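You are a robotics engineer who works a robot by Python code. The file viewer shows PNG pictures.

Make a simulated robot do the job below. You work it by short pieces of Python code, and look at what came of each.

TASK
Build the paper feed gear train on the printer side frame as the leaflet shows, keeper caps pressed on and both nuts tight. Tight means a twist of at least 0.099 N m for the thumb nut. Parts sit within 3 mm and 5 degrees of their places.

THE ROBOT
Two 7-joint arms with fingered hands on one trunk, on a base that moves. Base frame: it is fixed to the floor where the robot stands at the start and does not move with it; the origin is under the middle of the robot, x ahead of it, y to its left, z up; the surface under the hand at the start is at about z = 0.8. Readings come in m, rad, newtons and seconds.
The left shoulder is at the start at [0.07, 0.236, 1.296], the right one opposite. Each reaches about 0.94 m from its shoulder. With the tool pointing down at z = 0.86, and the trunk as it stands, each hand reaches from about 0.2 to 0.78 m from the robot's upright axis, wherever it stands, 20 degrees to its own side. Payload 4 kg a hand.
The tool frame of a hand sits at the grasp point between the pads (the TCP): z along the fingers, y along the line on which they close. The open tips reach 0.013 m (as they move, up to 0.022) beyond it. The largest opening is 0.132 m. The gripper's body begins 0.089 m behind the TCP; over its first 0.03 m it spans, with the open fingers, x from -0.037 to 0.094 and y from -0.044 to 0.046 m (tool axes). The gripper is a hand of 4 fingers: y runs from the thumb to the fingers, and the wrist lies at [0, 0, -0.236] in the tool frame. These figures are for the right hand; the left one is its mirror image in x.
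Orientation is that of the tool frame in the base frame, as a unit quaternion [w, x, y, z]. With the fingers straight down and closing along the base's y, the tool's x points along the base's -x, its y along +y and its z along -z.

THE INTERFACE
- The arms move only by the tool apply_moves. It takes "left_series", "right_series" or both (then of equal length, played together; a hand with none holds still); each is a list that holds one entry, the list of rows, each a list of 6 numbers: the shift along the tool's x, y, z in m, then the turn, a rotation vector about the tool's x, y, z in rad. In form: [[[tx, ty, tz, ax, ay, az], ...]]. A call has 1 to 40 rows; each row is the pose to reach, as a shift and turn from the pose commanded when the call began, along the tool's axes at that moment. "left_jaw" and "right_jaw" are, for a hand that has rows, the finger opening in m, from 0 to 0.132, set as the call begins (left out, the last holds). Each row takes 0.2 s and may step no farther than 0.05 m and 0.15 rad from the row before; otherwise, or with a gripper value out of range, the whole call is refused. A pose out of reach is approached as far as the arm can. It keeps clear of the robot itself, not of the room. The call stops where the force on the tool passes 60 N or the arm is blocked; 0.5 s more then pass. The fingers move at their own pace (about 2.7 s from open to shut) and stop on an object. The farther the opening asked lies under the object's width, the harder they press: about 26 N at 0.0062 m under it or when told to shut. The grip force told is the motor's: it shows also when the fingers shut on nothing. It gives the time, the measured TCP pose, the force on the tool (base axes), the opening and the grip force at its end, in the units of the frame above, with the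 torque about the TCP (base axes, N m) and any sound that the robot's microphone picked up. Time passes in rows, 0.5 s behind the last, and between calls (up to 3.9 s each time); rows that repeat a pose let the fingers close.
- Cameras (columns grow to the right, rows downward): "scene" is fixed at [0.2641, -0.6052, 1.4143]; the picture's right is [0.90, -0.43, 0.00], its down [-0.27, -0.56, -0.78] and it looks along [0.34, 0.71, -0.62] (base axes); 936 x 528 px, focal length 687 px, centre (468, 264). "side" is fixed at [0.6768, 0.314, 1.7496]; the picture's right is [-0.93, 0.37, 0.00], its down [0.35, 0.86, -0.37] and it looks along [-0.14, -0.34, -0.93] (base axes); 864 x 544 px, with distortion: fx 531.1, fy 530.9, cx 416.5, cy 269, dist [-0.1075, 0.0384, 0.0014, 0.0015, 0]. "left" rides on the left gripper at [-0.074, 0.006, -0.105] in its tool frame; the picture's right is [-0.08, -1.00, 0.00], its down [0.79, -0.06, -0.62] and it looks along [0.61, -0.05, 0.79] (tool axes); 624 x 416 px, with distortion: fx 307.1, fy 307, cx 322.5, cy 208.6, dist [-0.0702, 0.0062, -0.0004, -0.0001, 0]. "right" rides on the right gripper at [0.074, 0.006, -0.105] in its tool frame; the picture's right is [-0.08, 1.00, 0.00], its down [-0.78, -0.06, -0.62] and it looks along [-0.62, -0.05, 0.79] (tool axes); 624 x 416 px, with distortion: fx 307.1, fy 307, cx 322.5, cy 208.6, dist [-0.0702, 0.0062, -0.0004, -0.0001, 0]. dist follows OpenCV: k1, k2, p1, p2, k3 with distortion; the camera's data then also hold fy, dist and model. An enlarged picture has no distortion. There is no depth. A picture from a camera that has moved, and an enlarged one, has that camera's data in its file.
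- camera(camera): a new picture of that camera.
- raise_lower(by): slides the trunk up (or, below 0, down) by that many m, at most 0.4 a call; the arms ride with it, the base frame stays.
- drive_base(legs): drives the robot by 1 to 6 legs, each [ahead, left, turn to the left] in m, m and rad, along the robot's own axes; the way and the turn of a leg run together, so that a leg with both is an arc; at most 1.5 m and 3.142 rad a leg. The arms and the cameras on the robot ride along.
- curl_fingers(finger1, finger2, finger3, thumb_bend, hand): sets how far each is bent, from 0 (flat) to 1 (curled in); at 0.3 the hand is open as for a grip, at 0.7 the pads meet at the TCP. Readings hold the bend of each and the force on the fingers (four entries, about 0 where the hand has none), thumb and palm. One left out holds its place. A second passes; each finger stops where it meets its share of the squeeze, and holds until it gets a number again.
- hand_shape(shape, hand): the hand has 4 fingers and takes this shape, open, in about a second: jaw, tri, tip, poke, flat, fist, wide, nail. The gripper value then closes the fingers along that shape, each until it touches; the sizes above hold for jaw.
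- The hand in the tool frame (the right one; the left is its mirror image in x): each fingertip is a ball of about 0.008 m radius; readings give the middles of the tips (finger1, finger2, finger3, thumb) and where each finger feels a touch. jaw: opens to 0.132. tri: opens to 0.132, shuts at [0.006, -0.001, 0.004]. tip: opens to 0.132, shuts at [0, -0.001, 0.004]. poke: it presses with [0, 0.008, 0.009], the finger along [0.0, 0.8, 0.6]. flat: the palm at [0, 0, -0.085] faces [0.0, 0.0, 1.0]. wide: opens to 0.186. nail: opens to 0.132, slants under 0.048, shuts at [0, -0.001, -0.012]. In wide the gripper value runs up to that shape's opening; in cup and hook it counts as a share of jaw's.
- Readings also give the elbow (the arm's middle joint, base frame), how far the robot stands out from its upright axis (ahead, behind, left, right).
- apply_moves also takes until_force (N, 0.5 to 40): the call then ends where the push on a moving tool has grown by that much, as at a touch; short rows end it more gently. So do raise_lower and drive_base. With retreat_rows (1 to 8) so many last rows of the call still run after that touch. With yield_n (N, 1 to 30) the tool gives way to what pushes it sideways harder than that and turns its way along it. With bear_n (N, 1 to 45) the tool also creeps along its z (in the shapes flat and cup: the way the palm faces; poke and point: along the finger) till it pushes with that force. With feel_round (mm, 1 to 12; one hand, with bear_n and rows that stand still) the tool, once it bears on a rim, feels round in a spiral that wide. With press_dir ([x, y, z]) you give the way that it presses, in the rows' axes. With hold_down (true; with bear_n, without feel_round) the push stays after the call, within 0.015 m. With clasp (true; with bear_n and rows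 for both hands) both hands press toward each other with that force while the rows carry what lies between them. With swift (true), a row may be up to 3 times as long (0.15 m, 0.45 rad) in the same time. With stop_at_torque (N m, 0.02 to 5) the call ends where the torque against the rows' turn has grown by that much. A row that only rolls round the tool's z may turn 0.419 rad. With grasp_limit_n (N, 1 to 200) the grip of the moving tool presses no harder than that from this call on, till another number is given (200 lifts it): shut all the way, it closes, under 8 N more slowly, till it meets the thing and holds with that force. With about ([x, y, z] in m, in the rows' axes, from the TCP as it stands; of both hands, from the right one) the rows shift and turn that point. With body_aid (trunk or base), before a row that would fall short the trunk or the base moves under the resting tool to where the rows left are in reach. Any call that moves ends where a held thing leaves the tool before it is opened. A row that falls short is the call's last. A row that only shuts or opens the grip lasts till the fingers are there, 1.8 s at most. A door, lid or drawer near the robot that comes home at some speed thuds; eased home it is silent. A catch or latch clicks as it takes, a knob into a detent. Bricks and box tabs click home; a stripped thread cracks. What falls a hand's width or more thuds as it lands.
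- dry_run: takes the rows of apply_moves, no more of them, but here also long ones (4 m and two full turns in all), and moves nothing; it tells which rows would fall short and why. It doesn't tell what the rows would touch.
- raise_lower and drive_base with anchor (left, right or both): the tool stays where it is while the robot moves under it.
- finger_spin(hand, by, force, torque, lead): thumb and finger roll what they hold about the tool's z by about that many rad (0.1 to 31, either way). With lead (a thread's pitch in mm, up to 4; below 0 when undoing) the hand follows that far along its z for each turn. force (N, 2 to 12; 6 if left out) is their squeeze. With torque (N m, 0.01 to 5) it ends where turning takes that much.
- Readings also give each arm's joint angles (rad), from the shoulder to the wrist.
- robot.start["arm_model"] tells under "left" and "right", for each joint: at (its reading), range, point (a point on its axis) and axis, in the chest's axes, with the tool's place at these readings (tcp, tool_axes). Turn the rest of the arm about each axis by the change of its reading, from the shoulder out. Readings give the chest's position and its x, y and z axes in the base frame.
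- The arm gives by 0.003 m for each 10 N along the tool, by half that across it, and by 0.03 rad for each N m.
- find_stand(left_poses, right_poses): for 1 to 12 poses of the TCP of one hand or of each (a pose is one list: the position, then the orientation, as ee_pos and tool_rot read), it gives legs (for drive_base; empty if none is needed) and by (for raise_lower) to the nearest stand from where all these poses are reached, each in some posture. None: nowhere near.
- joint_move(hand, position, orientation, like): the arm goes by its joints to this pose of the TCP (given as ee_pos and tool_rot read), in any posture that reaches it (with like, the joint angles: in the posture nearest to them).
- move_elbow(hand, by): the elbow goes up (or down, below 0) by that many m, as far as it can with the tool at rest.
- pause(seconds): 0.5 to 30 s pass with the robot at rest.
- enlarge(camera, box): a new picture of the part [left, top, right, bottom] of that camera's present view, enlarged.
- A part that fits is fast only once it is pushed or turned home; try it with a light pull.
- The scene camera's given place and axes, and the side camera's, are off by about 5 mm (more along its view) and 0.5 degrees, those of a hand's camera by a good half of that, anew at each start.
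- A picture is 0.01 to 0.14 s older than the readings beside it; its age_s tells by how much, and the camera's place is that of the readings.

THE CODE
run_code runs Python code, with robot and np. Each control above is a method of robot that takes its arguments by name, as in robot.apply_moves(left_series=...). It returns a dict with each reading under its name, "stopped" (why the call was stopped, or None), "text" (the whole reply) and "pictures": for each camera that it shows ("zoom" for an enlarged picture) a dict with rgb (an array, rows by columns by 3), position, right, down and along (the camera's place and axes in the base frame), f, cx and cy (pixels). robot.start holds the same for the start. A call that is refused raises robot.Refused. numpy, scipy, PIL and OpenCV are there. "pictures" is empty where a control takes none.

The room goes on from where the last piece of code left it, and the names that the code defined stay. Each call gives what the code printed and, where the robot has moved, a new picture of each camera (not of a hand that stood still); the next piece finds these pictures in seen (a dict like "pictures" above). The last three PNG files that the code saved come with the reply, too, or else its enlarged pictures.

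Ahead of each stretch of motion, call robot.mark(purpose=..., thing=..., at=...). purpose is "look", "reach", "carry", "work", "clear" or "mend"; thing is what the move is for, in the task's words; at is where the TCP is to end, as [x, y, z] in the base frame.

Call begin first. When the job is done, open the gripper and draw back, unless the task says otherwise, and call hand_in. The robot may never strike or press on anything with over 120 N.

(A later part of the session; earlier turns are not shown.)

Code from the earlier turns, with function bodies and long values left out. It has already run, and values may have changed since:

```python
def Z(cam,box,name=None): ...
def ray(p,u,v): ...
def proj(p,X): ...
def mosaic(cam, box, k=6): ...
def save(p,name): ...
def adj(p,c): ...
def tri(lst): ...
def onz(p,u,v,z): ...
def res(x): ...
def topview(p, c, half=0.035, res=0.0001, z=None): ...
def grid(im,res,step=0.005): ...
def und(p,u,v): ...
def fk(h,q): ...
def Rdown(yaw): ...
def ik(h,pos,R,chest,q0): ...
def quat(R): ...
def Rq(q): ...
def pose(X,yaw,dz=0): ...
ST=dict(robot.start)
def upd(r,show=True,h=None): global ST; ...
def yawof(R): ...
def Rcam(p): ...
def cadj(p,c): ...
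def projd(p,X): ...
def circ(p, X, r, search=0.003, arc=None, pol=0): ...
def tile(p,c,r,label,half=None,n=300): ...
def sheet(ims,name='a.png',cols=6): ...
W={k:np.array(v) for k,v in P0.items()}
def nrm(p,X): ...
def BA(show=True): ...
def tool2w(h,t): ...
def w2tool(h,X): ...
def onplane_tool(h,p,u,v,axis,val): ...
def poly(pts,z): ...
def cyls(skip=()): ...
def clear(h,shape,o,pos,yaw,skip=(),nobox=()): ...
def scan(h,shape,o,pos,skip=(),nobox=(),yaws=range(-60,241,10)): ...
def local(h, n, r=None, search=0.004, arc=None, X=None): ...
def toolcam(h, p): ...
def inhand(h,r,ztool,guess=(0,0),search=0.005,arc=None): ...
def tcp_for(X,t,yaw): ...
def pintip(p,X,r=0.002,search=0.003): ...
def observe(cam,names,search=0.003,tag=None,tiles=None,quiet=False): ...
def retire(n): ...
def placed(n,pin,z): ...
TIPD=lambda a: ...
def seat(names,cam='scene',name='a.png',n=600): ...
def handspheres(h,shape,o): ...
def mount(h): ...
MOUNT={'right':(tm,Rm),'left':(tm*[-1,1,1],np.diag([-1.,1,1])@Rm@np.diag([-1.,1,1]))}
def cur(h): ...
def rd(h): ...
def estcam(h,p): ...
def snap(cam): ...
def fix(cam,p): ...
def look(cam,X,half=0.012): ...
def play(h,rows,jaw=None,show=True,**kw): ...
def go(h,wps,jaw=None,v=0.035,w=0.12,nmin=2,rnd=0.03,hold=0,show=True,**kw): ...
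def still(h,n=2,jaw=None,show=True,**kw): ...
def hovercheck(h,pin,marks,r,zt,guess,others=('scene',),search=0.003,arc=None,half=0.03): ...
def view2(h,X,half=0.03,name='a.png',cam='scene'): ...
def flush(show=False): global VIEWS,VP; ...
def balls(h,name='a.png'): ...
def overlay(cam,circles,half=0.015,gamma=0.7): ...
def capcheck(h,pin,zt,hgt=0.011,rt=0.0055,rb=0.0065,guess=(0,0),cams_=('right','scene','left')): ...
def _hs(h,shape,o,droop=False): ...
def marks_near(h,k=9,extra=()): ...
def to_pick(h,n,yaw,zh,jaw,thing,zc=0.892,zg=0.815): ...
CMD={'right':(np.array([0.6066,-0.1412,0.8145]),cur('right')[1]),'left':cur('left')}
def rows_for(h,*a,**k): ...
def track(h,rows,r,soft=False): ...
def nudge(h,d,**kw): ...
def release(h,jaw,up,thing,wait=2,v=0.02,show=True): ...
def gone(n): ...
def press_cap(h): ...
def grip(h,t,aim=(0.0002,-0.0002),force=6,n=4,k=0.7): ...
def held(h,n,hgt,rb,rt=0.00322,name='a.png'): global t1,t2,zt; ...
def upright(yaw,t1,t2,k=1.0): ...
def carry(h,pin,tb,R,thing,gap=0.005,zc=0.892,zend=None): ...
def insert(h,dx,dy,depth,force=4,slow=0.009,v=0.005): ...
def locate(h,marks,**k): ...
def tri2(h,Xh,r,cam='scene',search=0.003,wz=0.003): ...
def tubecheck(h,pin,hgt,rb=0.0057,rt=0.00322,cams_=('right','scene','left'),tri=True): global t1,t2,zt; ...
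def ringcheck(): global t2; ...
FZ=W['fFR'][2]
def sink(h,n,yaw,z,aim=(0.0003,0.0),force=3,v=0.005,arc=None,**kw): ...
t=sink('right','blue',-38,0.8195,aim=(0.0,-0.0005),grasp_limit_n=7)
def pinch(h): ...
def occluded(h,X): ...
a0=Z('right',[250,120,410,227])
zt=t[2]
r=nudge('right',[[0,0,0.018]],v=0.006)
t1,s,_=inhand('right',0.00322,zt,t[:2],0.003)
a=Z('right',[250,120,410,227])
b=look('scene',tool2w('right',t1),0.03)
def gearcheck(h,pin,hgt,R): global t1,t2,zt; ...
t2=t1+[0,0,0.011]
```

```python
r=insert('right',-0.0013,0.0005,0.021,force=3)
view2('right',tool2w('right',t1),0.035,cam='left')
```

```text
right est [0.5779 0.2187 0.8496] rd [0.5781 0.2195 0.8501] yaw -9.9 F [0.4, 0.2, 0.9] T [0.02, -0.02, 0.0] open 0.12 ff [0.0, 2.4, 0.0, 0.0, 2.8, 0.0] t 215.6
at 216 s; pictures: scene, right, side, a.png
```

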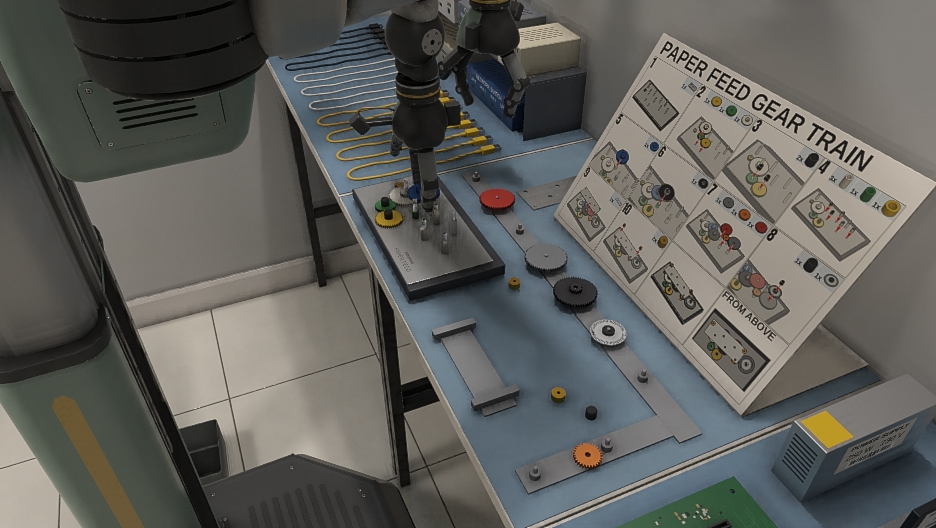

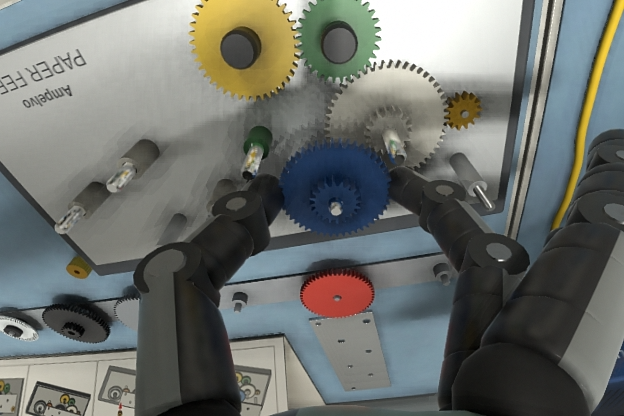

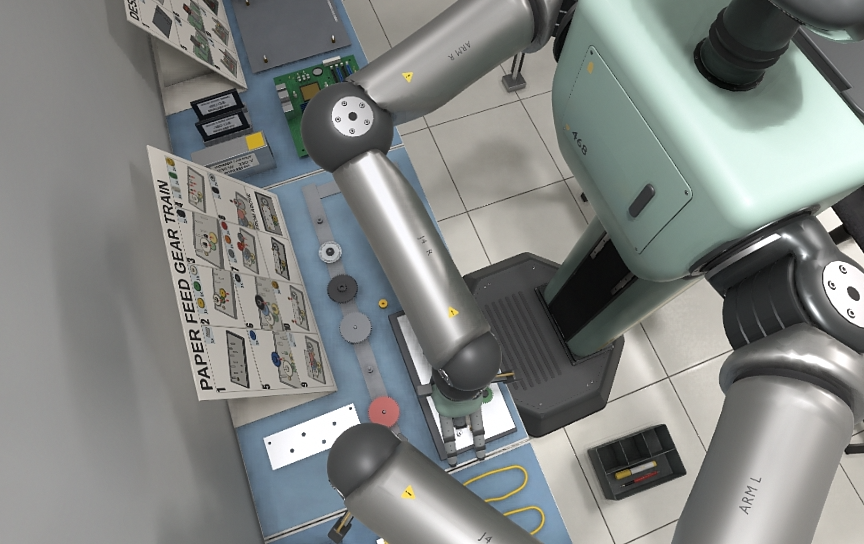

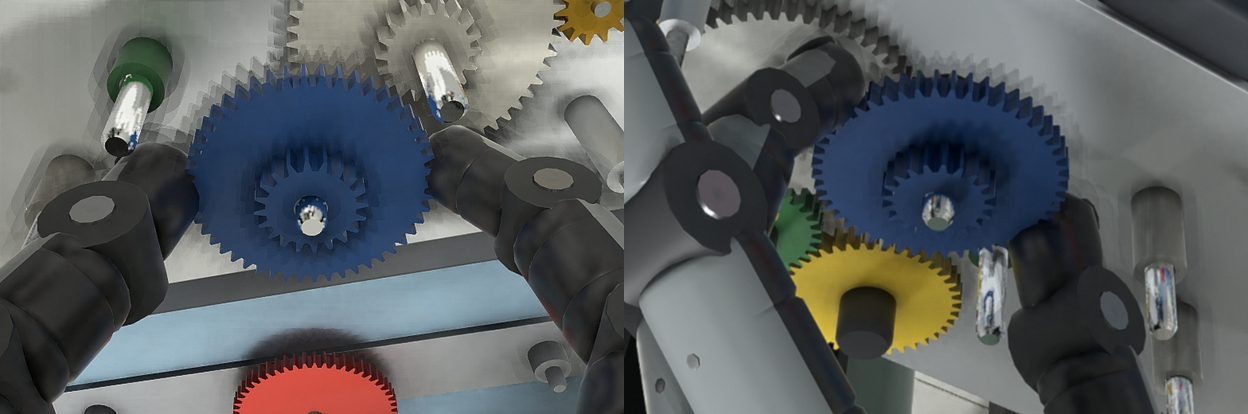

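```python
import inspect
def unpinch(h,up,thing,db=0.033,v=0.02):
    p0=CMD[h][0].copy(); robot.mark(purpose='clear',thing=thing,at=[float(x) for x in p0+[0,0,up]])
    b=ST[h+'_bend']
    r=robot.curl_fingers(finger2=b[1]-db,thumb_bend=b[3]-db,hand=h); upd(r,False)
    print('unpinch ff',r[h+'_finger forces'],'F',r[h+'_contact_force'],'bend',r[h+'_bend'],'tips',r[h+'_fingertips'],[l for l in r['text'].split('\n') if 'heard' in l or 'sound' in l])
    if max(r[h+'_finger forces'])>0.8: print('still touching'); return r
    return play(h,rows_for(h,[(p0+[0,0,up],None)],v=v))
r=unpinch('right',0.044,'blue gear')
W['blue']=np.r_[W['pB'][:2],FZ+0.017]
sheet(seat(['blue'],'scene')+seat(['blue'],'left')+seat(['blue'],'right'),'a.png')
```

```text
unpinch ff [0.0, 0.1, 0.1, 0.1, 0.0, 0.0] F [-0.1, -0.9, -0.8] bend [0.0, 0.5, 0.0, 0.58] tips [[0.0233, 0.1025, -0.0127], [0.0, 0.0406, 0.006], [-0.024, 0.1045, -0.0127], [-0.0005, -0.0298, 0.0039]] []
right est [0.5779 0.2187 0.8936] rd [0.5765 0.2187 0.8934] yaw -9.9 F [-0.2, 0.8, 0.3] T [0.01, 0.0, 0.0] open 0.1208 ff [0.0, 0.0, 0.0, 0.0, 0.0, 0.1] t 218.7
at 219 s; pictures: scene, right, side, a.png
```

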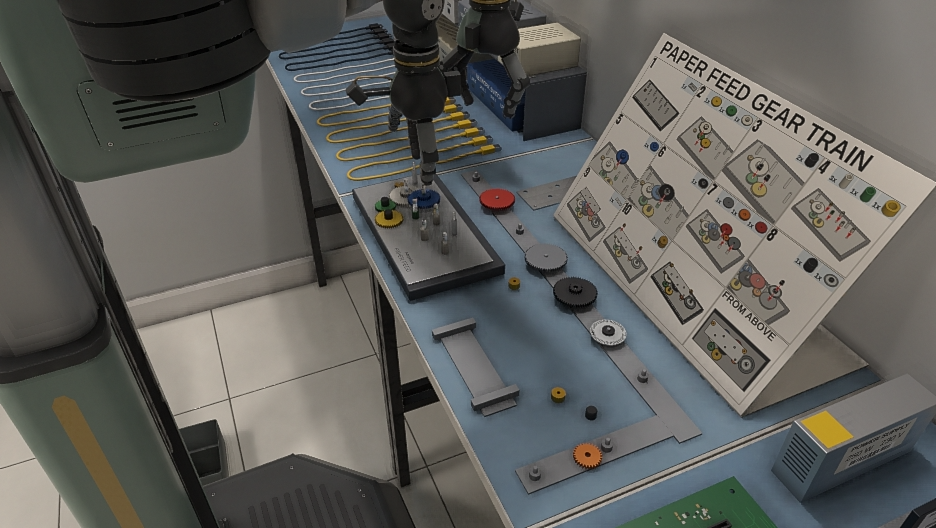

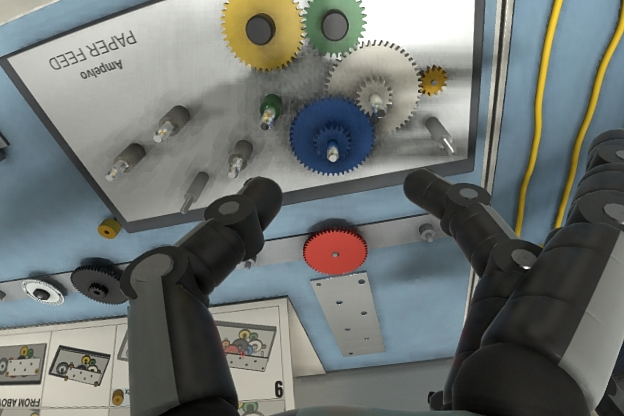

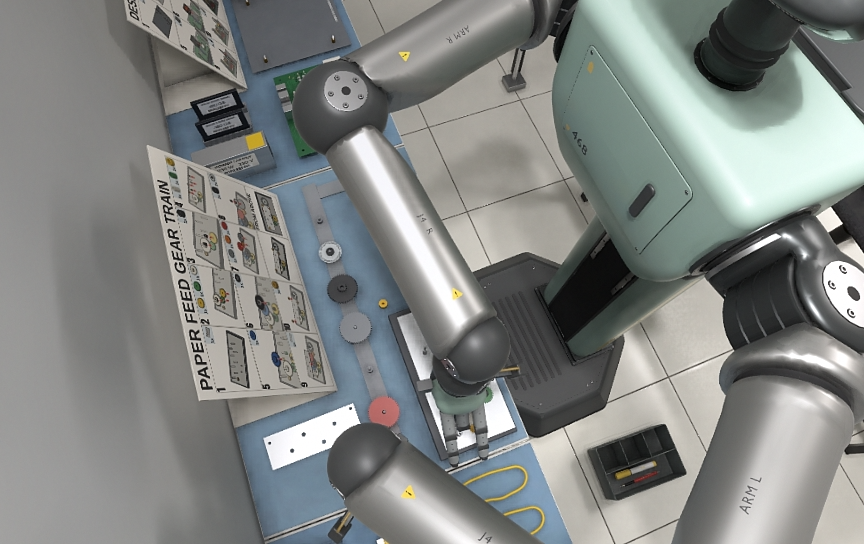

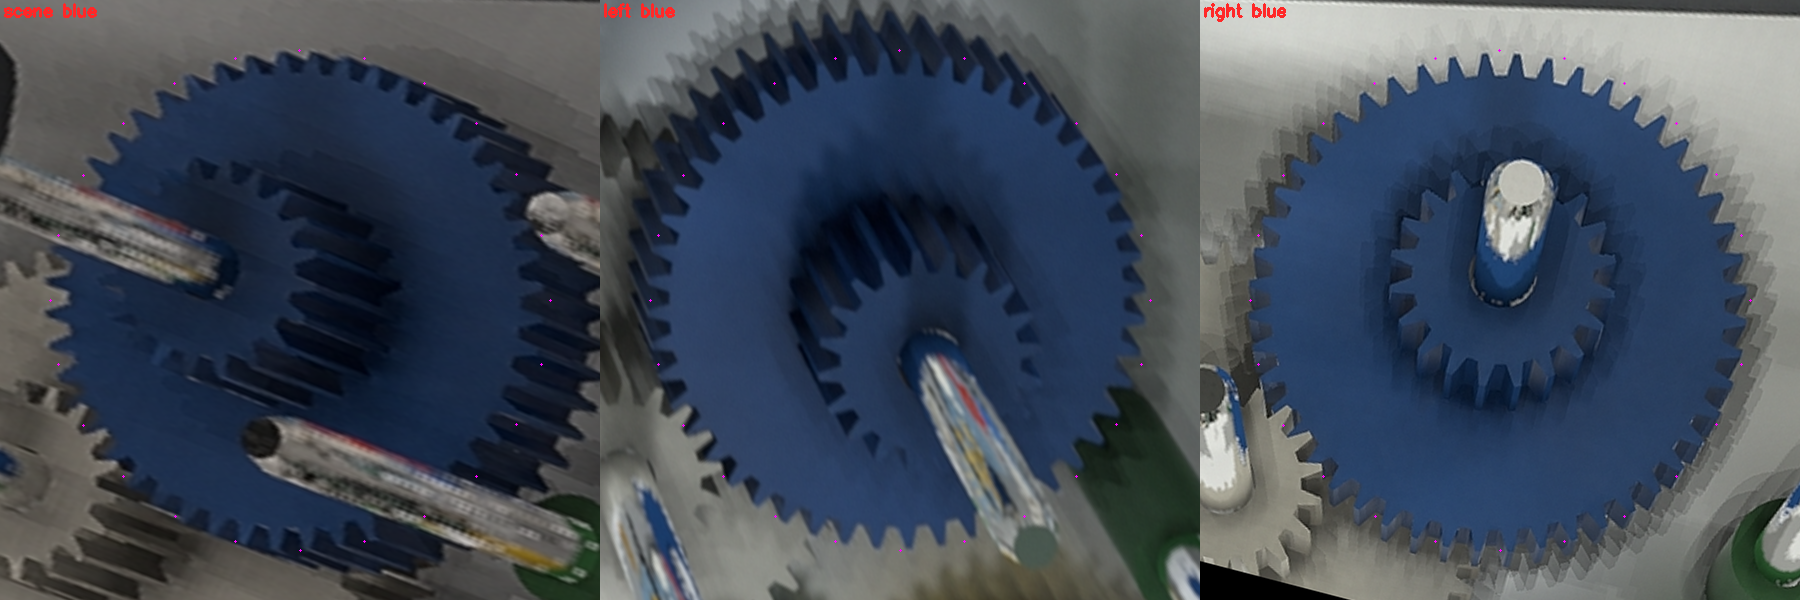

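```python
DROOP=False
scan('right','tip',0.068,[*W['black'][:2],0.822],skip=('black',))
scan('right','tip',0.066,[*W['pK'][:2],0.854],skip=('pK',),yaws=range(-50,241,5))
DROOP=True
scan('right','tip',0.068,[*W['black'][:2],0.819],skip=('black',))
scan('right','tip',0.066,[*W['pK'][:2],0.854],skip=('pK',),yaws=range(-50,241,5))
scan('right','tip',0.054,[*W['pK'][:2],0.854],skip=('pK',),yaws=range(-50,241,5))
```

```text
right tip -60:-21leaflet -50:-14leaflet -40:-5leaflet -30:5 -20:4grey -10:1grey 0:-0grey 10:2grey 20:3base 30:5 40:6 50:3base 60:9 70:20 80:18 90:18 100:19 110:20 120:17 130:13 140:9 150:6 160:0grey 170:-3grey 180:-4grey 190:-2grey 200:2grey 210:1leaflet 220:-9leaflet 230:-17leaflet 240:-23leaflet
right tip -50:-5pB -45:-8pB -40:-8pB -35:-6pB -30:-3pB -25:-0blue -20:1blue -15:1pO -10:-1pO -5:-0pO 0:1pO 5:4pO 10:7 15:5 20:2pR 25:-1pR 30:-3pR 35:-4pR 40:-4pR 45:-3pR 50:-1pR 55:1pR 60:2cap1 65:0cap1 70:0cap1 75:0cap1 80:0cap1 85:0cap1 90:1cap1 95:2cap1 100:4 105:6 110:4blue 115:2blue 120:0blue 125:-2pB 130:-5pB 135:-7pB 140:-7pB 145:-5pB 150:-3pB 155:-0blue 160:1blue 165:1pO 170:-0pO 175:-0pW 180:1pW 185:4pW 190:4 195:1pE 200:2ws1 205:-1pR 210:-4pR 215:-6pR 220:-6pR 225:-4pR 230:-2pR 235:1pR 240:2cap1
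right tip -60:-22leaflet -50:-16leaflet -40:-8grey -30:-8grey -20:-8grey -10:-8grey 0:-8grey 10:-8grey 20:-8grey 30:-8grey 40:-3nutA 50:-0base 60:-6nutA 70:-5nutA 80:7 90:17 100:17 110:18 120:15 130:11 140:0enc 150:-5enc 160:-8enc 170:-5enc 180:-5enc 190:-8enc 200:-8enc 210:-5enc 220:-10leaflet 230:-18leaflet 240:-24leaflet
right tip -50:-5pB -45:-8pB -40:-8pB -35:-6pB -30:-3pB -25:-0blue -20:1blue -15:1pO -10:-1pO -5:-0pO 0:1pO 5:4pO 10:7 15:5 20:2pR 25:-1pR 30:-3pR 35:-4pR 40:-4pR 45:-3pR 50:-1pR 55:1pR 60:2cap1 65:0cap1 70:0cap1 75:0cap1 80:0cap1 85:0cap1 90:1cap1 95:2cap1 100:4 105:6 110:4blue 115:2blue 120:0blue 125:-2pB 130:-5pB 135:-7pB 140:-7pB 145:-5pB 150:-3pB 155:-0blue 160:1blue 165:1pO 170:-0pO 175:-0pW 180:1pW 185:-1sR 190:-5sR 195:-3sR 200:2ws1 205:-1pR 210:-4pR 215:-6pR 220:-6pR 225:-5sR 230:-3sR 235:1pR 240:2cap1
right tip -50:-7pB -45:-9pB -40:-9pB -35:-7pB -30:-4pB -25:-1pB -20:0blue -15:2blue -10:-0sL -5:1sL 0:3sL 5:6 10:5 15:2pR 20:-1pR 25:-4pR 30:-7pR 35:-9pR 40:-10pR 45:-8pR 50:-5pR 55:-2pR 60:1pR 65:1cap1 70:0cap1 75:0cap1 80:0cap1 85:0cap1 90:1cap1 95:2cap1 100:4 105:4 110:2blue 115:1blue 120:-1pB 125:-4pB 130:-8pB 135:-10pB 140:-10pB 145:-8pB 150:-5pB 155:-2pB 160:0blue 165:2blue 170:1pE 175:3pO 180:5 185:-1sR 190:-5sR 195:-3sR 200:-0pR 205:-3pR 210:-6pR 215:-9pR 220:-9pR 225:-7pR 230:-4pR 235:-1pR 240:1cap1
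at 219 s; pictures: none, as the robot has not moved
```

```python
rows=rows_for('right',[([*W['black'][:2],0.89],105),([*W['black'][:2],0.819],105),([*W['black'][:2],0.89],105),([*W['pK'][:2],0.892],105),([*W['pK'][:2],0.85],105)],v=0.049,w=0.149)
print(len(rows)); print(robot.dry_run(right_series=[rows])['text'])
```

```text
27
every row is in reach
right fingertips at the last pose, as now bent (base frame): [[0.459, 0.145, 0.862], [0.513, 0.183, 0.844], [0.446, 0.189, 0.862], [0.58, 0.201, 0.845]]
at 219 s; pictures: scene, side
```

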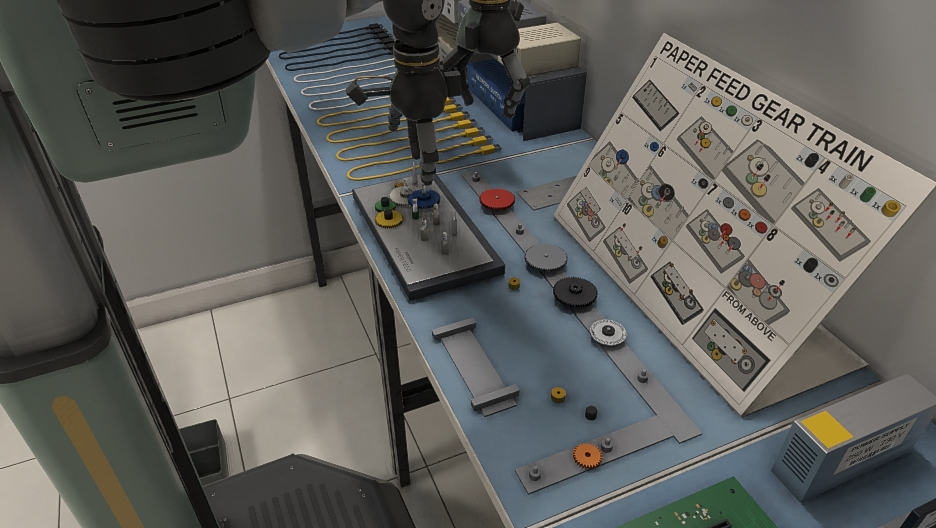

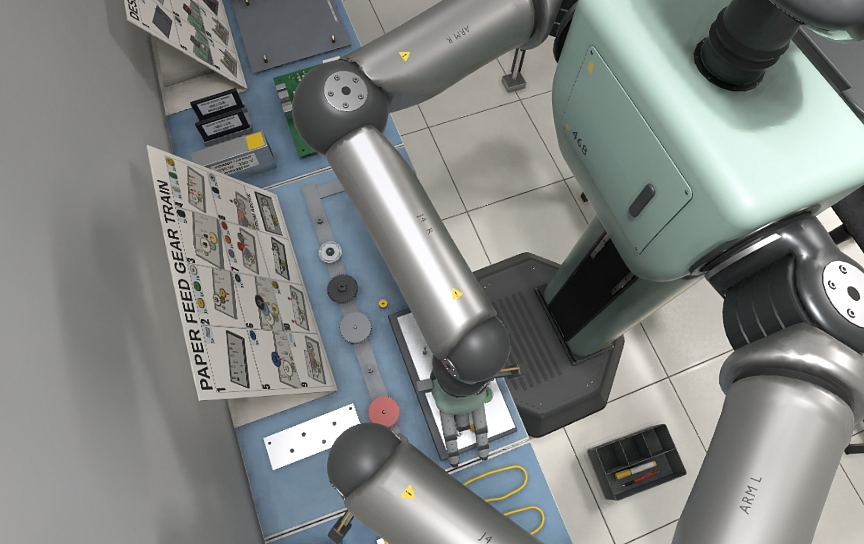

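```python
to_pick('right','black',105,0.848,0.068,'black gear',zg=0.819)
print(ST['right_shape'],ST['right_bend'],ST['right_fingertips'])
view2('right',W['black'],0.04)
```

```text
right est [ 0.6824 -0.0417  0.848 ] rd [ 0.683  -0.0408  0.8479] yaw 104.9 F [-0.4, -0.2, 0.6] T [0.01, -0.01, 0.0] open 0.0672 ff [0.1, 0.2, 0.1, 0.0, 0.0, 0.0] t 223.9
 locate ['grey', 'nutA', 'red'] pos [ 0.6825 -0.0408  0.848 ] seen-aim mm [0. 1. 0.] rot [ 0.2  0.8 -0.8] gain 0.59
black in tool [0.0009 0.0003 0.0267]
tip [0.01, 0.5, 0.01, 0.5] [[0.0226, 0.1017, -0.0115], [0.0, 0.0418, 0.0061], [-0.0228, 0.103, -0.0126], [-0.0005, -0.0423, 0.0045]]
at 224 s; pictures: scene, right, side, a.png
```

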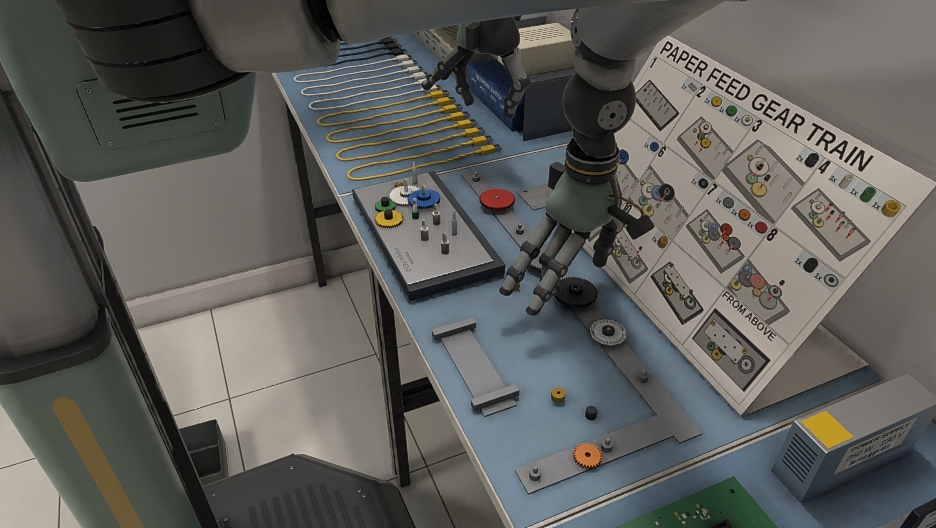

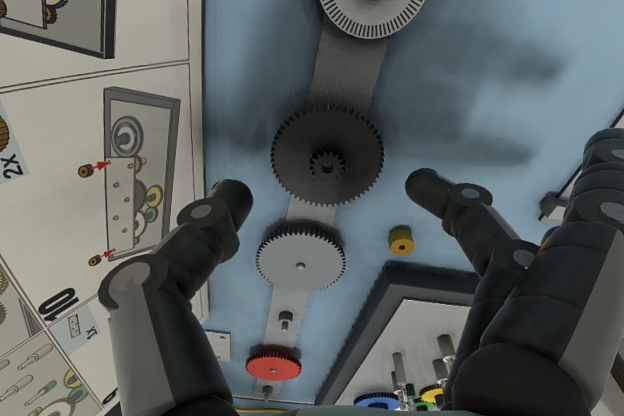

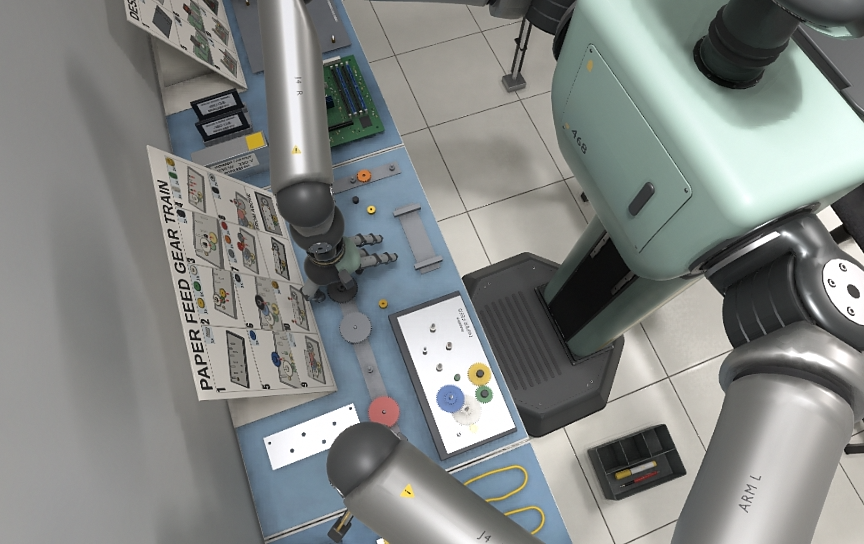

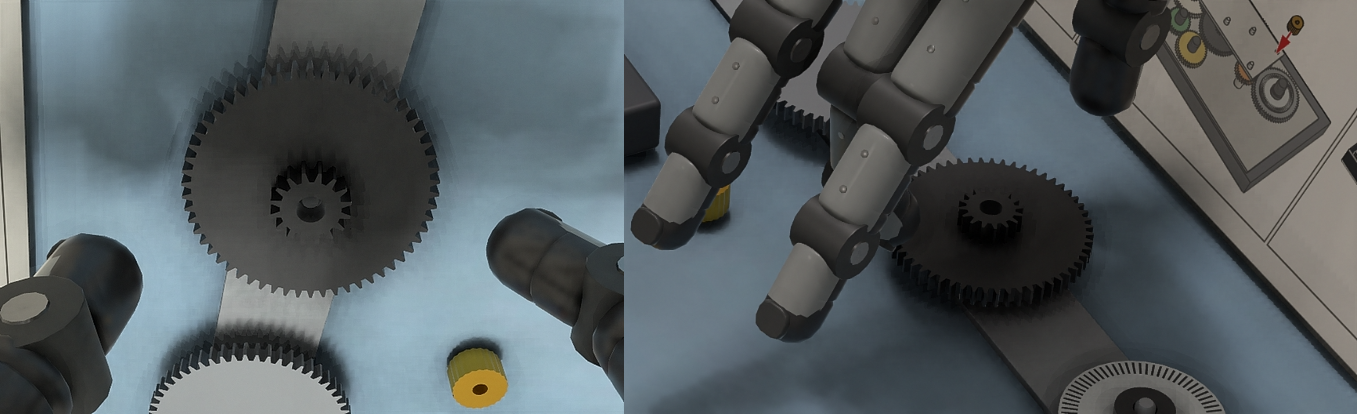

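```python
t=sink('right','black',105,0.8188)
view2('right',W['black'],0.04)
```

```text
right est [ 0.6824 -0.0414  0.8188] rd [ 0.6811 -0.0426  0.8174] yaw 104.9 F [0.1, -1.1, 0.2] T [0.0, 0.0, 0.0] open 0.0672 ff [0.1, 0.0, 0.1, 0.0, 0.1, 0.1] t 225.8
 locate ['grey', 'nutA'] pos [ 0.6816 -0.0419  0.8184] seen-aim mm [-0.8 -0.5 -0.4] rot [-1.2  1.3 -0.6] gain 0.39
black in tool [ 0.     -0.0009 -0.003 ] direct [ 0.     -0.0009 -0.003 ] 4.6 tips [[0.0226, 0.1017, -0.0115], [0.0, 0.0418, 0.0061], [-0.0228, 0.103, -0.0126], [-0.0005, -0.0423, 0.0045]]
at 226 s; pictures: scene, right, side, a.png
```

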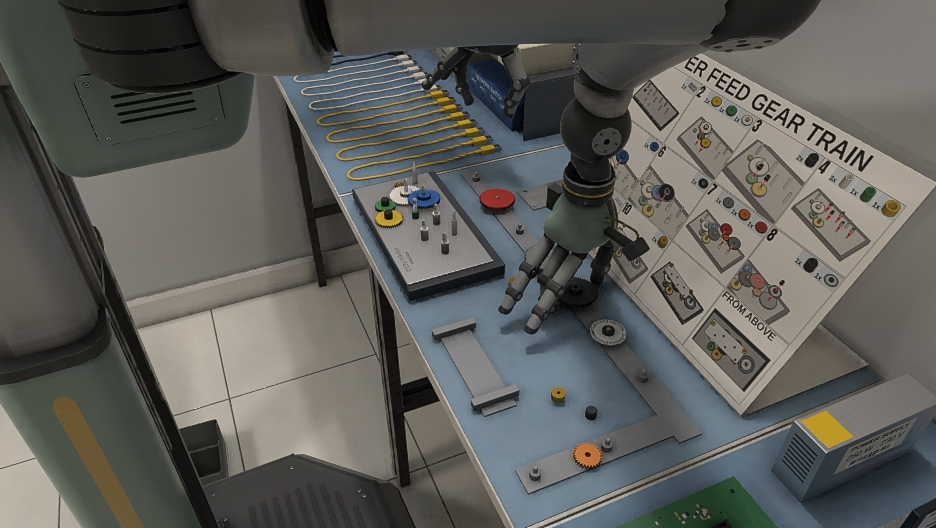

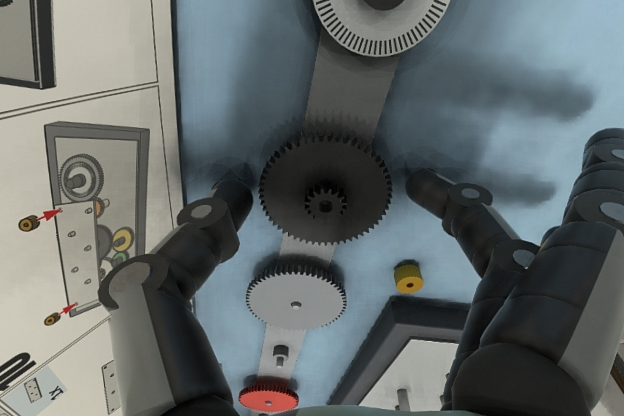

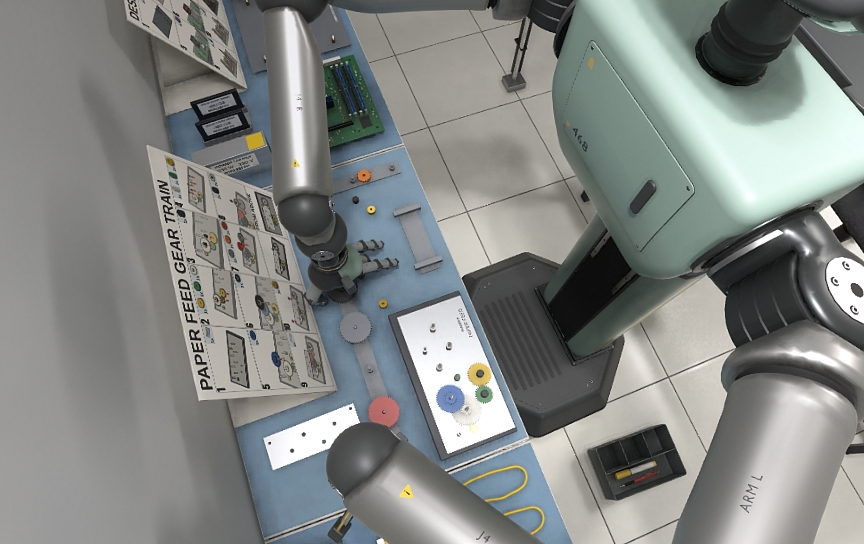

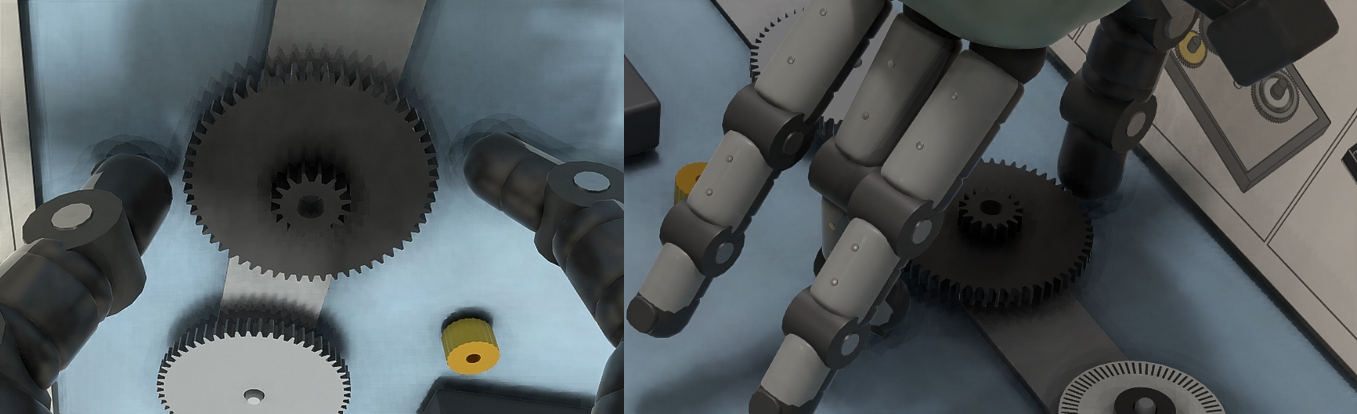

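```python
r=still('right',1,jaw=0.0,grasp_limit_n=6); print(r['right_fingertips'],r['right_touch'])
held('right','black',0.011,0.029)
```

```text
right est [ 0.6821 -0.0416  0.8186] rd [ 0.6834 -0.0412  0.8171] yaw 104.9 F [0.4, -0.4, 0.5] T [0.0, -0.03, 0.0] open 0.0509 ff [0.0, 5.2, 0.0, 0.1, 5.0, 0.1] t 228.0
[[0.0225, 0.0805, 0.0031], [0.0, 0.0335, 0.0049], [-0.0228, 0.0811, 0.0018], [0.0002, -0.0343, 0.0038]] [None, [-0.0002, 0.0273, 0.0052], None, [0.0015, -0.0284, 0.0042]]
 locate ['grey', 'nutA'] pos [ 0.6827 -0.0409  0.8181] seen-aim mm [ 0.6  0.7 -0.5] rot [-1.  -0.2 -0.6] gain 0.30
was [ 0.0007  0.0004 -0.0033] top [ 0.0003 -0.0001 -0.0033] 4.6 bottom [ 0.002  -0.0013  0.0077] 3.7
at 228 s; pictures: scene, right, side, a.png
```

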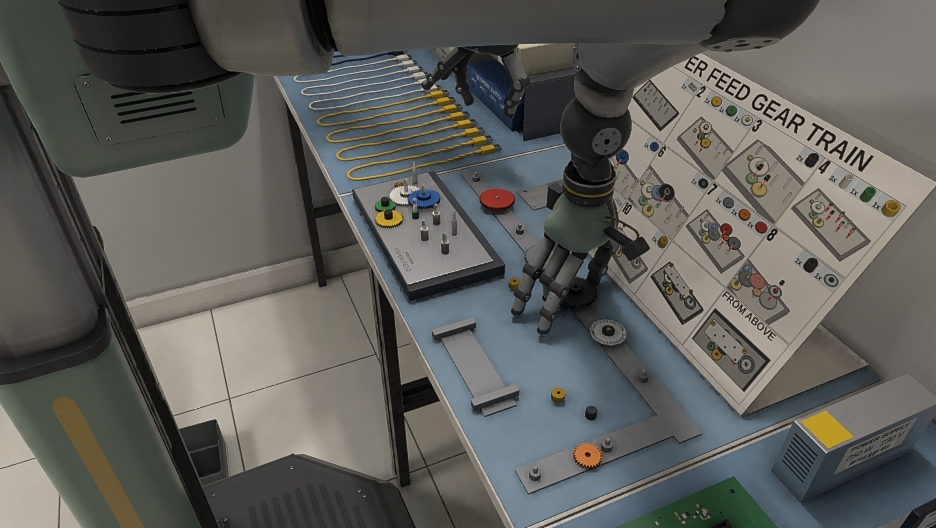

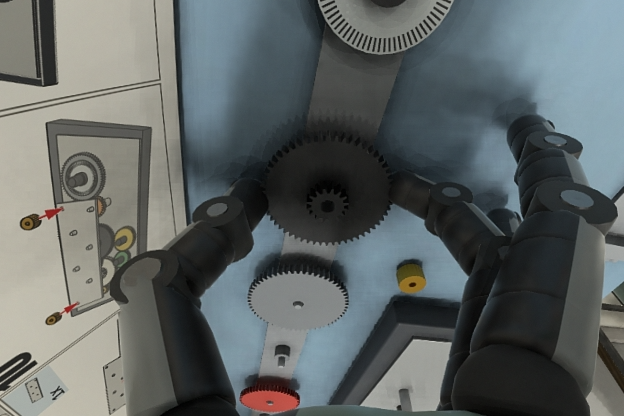

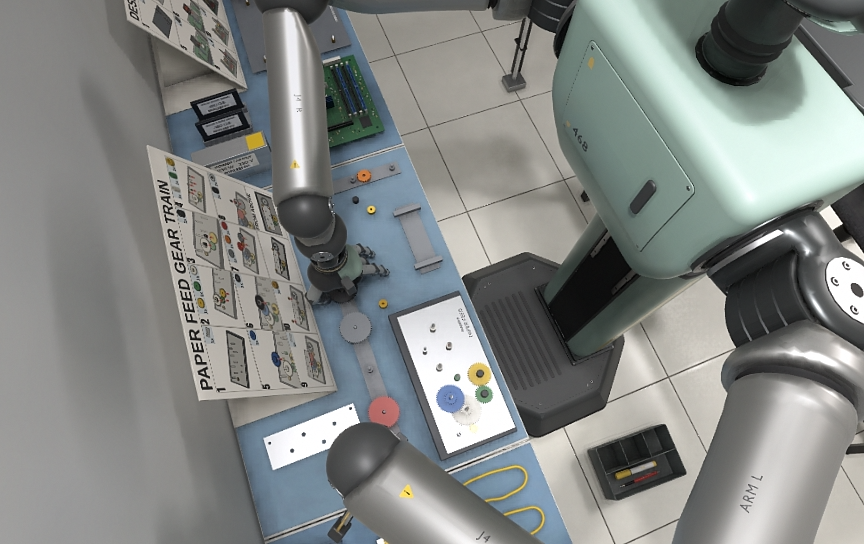

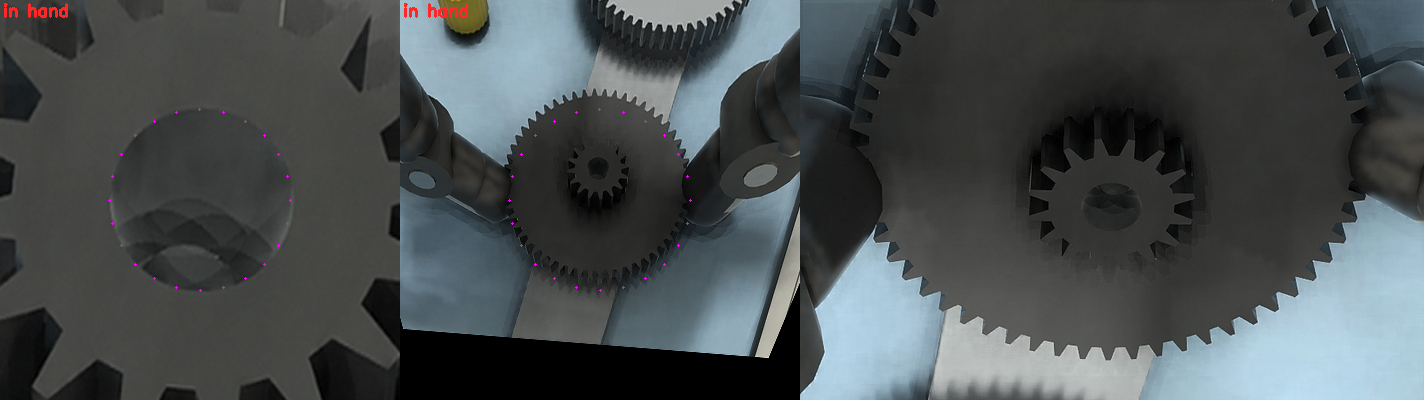

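```python
t2=t1+[0,0,0.011]; gone('black')
carry('right','pK',t2,105,'black gear',gap=0.005,zc=0.892,zend=0.853)
b=gearcheck('right','pK',0.011,0.029)
```

```text
right est [0.5527 0.1937 0.8689] rd [0.5512 0.1939 0.8675] yaw 105.4 F [-0.2, 0.4, -0.4] T [0.01, -0.01, 0.0] open 0.0508 ff [0.1, 4.9, 0.0, 0.0, 4.8, 0.1] t 232.1
 locate ['pR', 'pW', 'sR', 'sL', 'mot', 'red'] pos [0.5516 0.1952 0.8685] seen-aim mm [-1.1  1.5 -0.4] rot [ 3.5 -1.9  5.6] gain 0.54
scene triangulated z -0.003 was -0.0033 score 5.8 -> top-pin [-1.19  1.87 15.35]
left triangulated z -0.0028 was -0.0033 score 5.6 -> top-pin [-1.03  1.79 15.09]
top [ 0.0003 -0.0002 -0.0033] 8.2 bottom-pin [-0.98  1.5   4.62] by aim [-0.48  0.8   4.79]
at 232 s; pictures: scene, right, side, a.png
```

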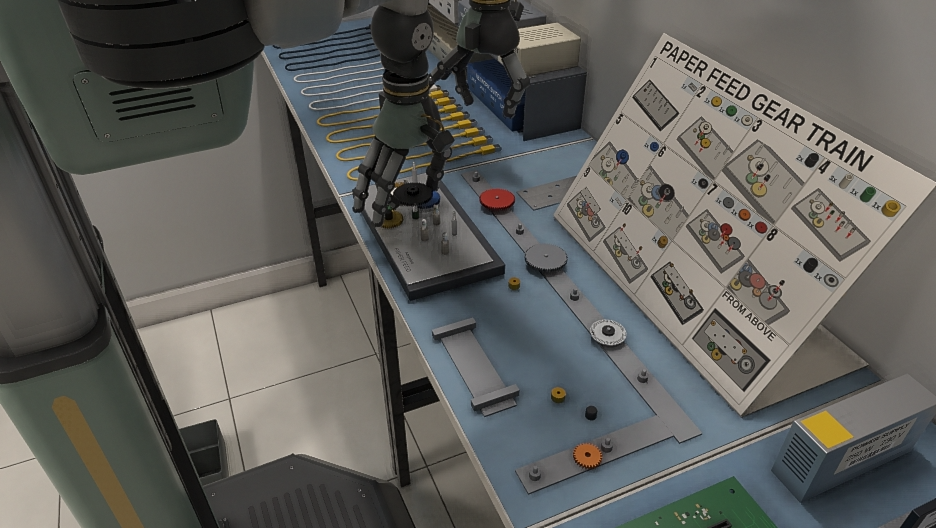

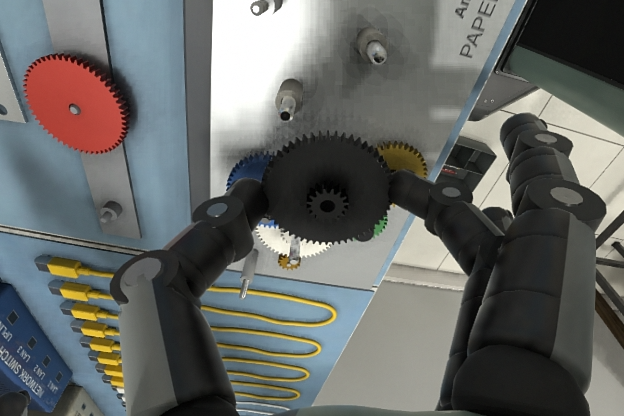

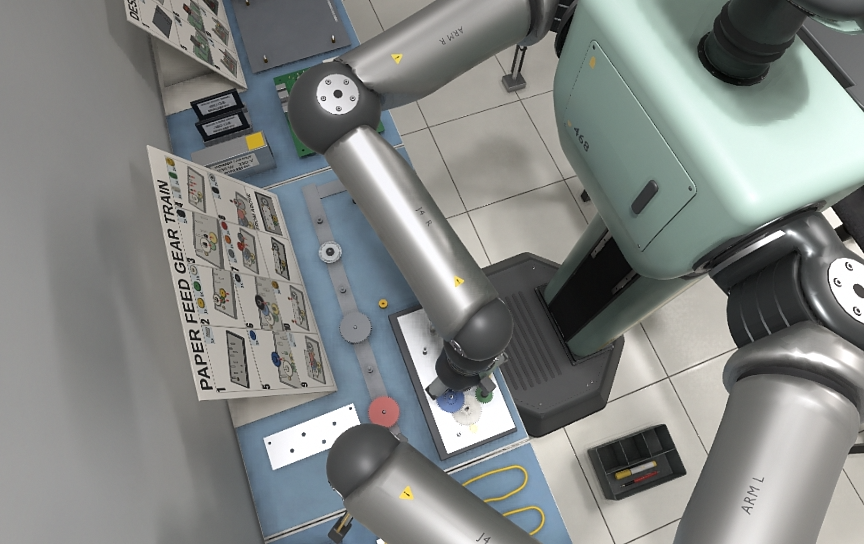

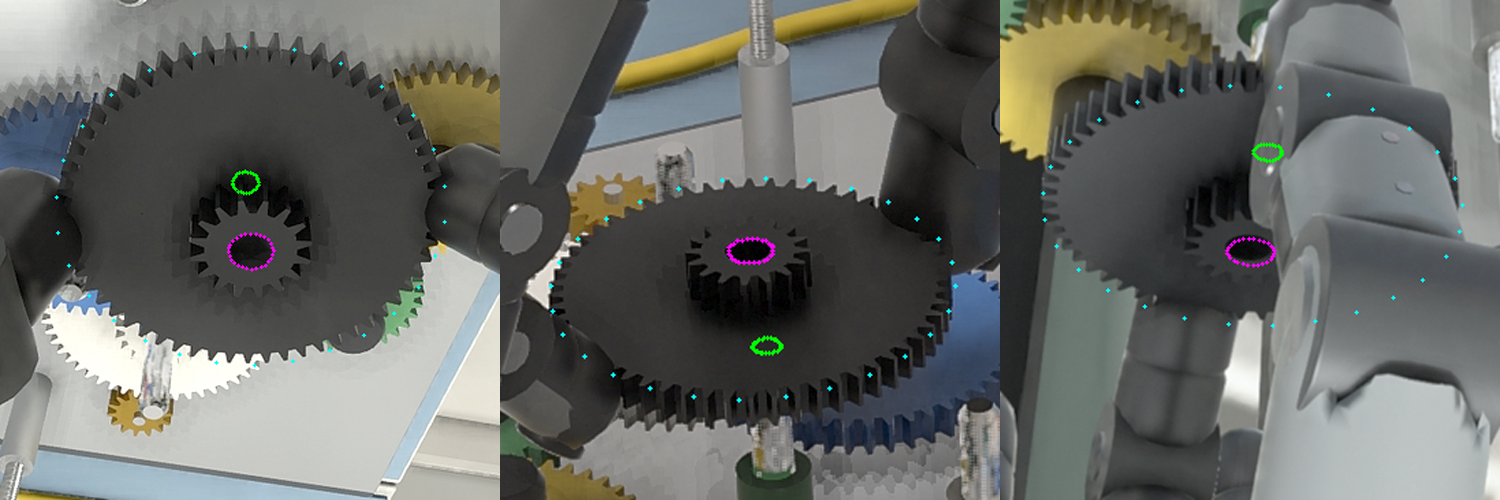

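```python
r=insert('right',0.00065,-0.00105,0.017); print(r['stopped'])
b=gearcheck('right','pK',0.011,0.029)
```

```text
right est [0.5528 0.1935 0.8517] rd [0.5518 0.1935 0.8522] yaw 105.4 F [-0.3, 0.3, -0.6] T [0.03, -0.03, -0.02] open 0.0508 ff [0.1, 5.0, 0.0, 0.1, 4.9, 0.1] t 233.9
None
 locate ['pR', 'pB', 'pW', 'sR', 'mot', 'sL', 'red'] pos [0.5523 0.1932 0.8526] seen-aim mm [-0.4 -0.3  0.9] rot [ 1.1 -1.   3.8] gain 0.37
scene triangulated z -0.0029 was -0.0033 score 6.1 -> top-pin [-0.66  0.24 -0.7 ]
left triangulated z -0.0029 was -0.0033 score 5.0 -> top-pin [-0.   -0.61 -0.71]
top [ 0.0003 -0.0002 -0.0033] 8.7 bottom-pin [ -0.27  -0.47 -11.34] by aim [  0.    -0.31 -11.89]
at 234 s; pictures: scene, right, side, a.png
```

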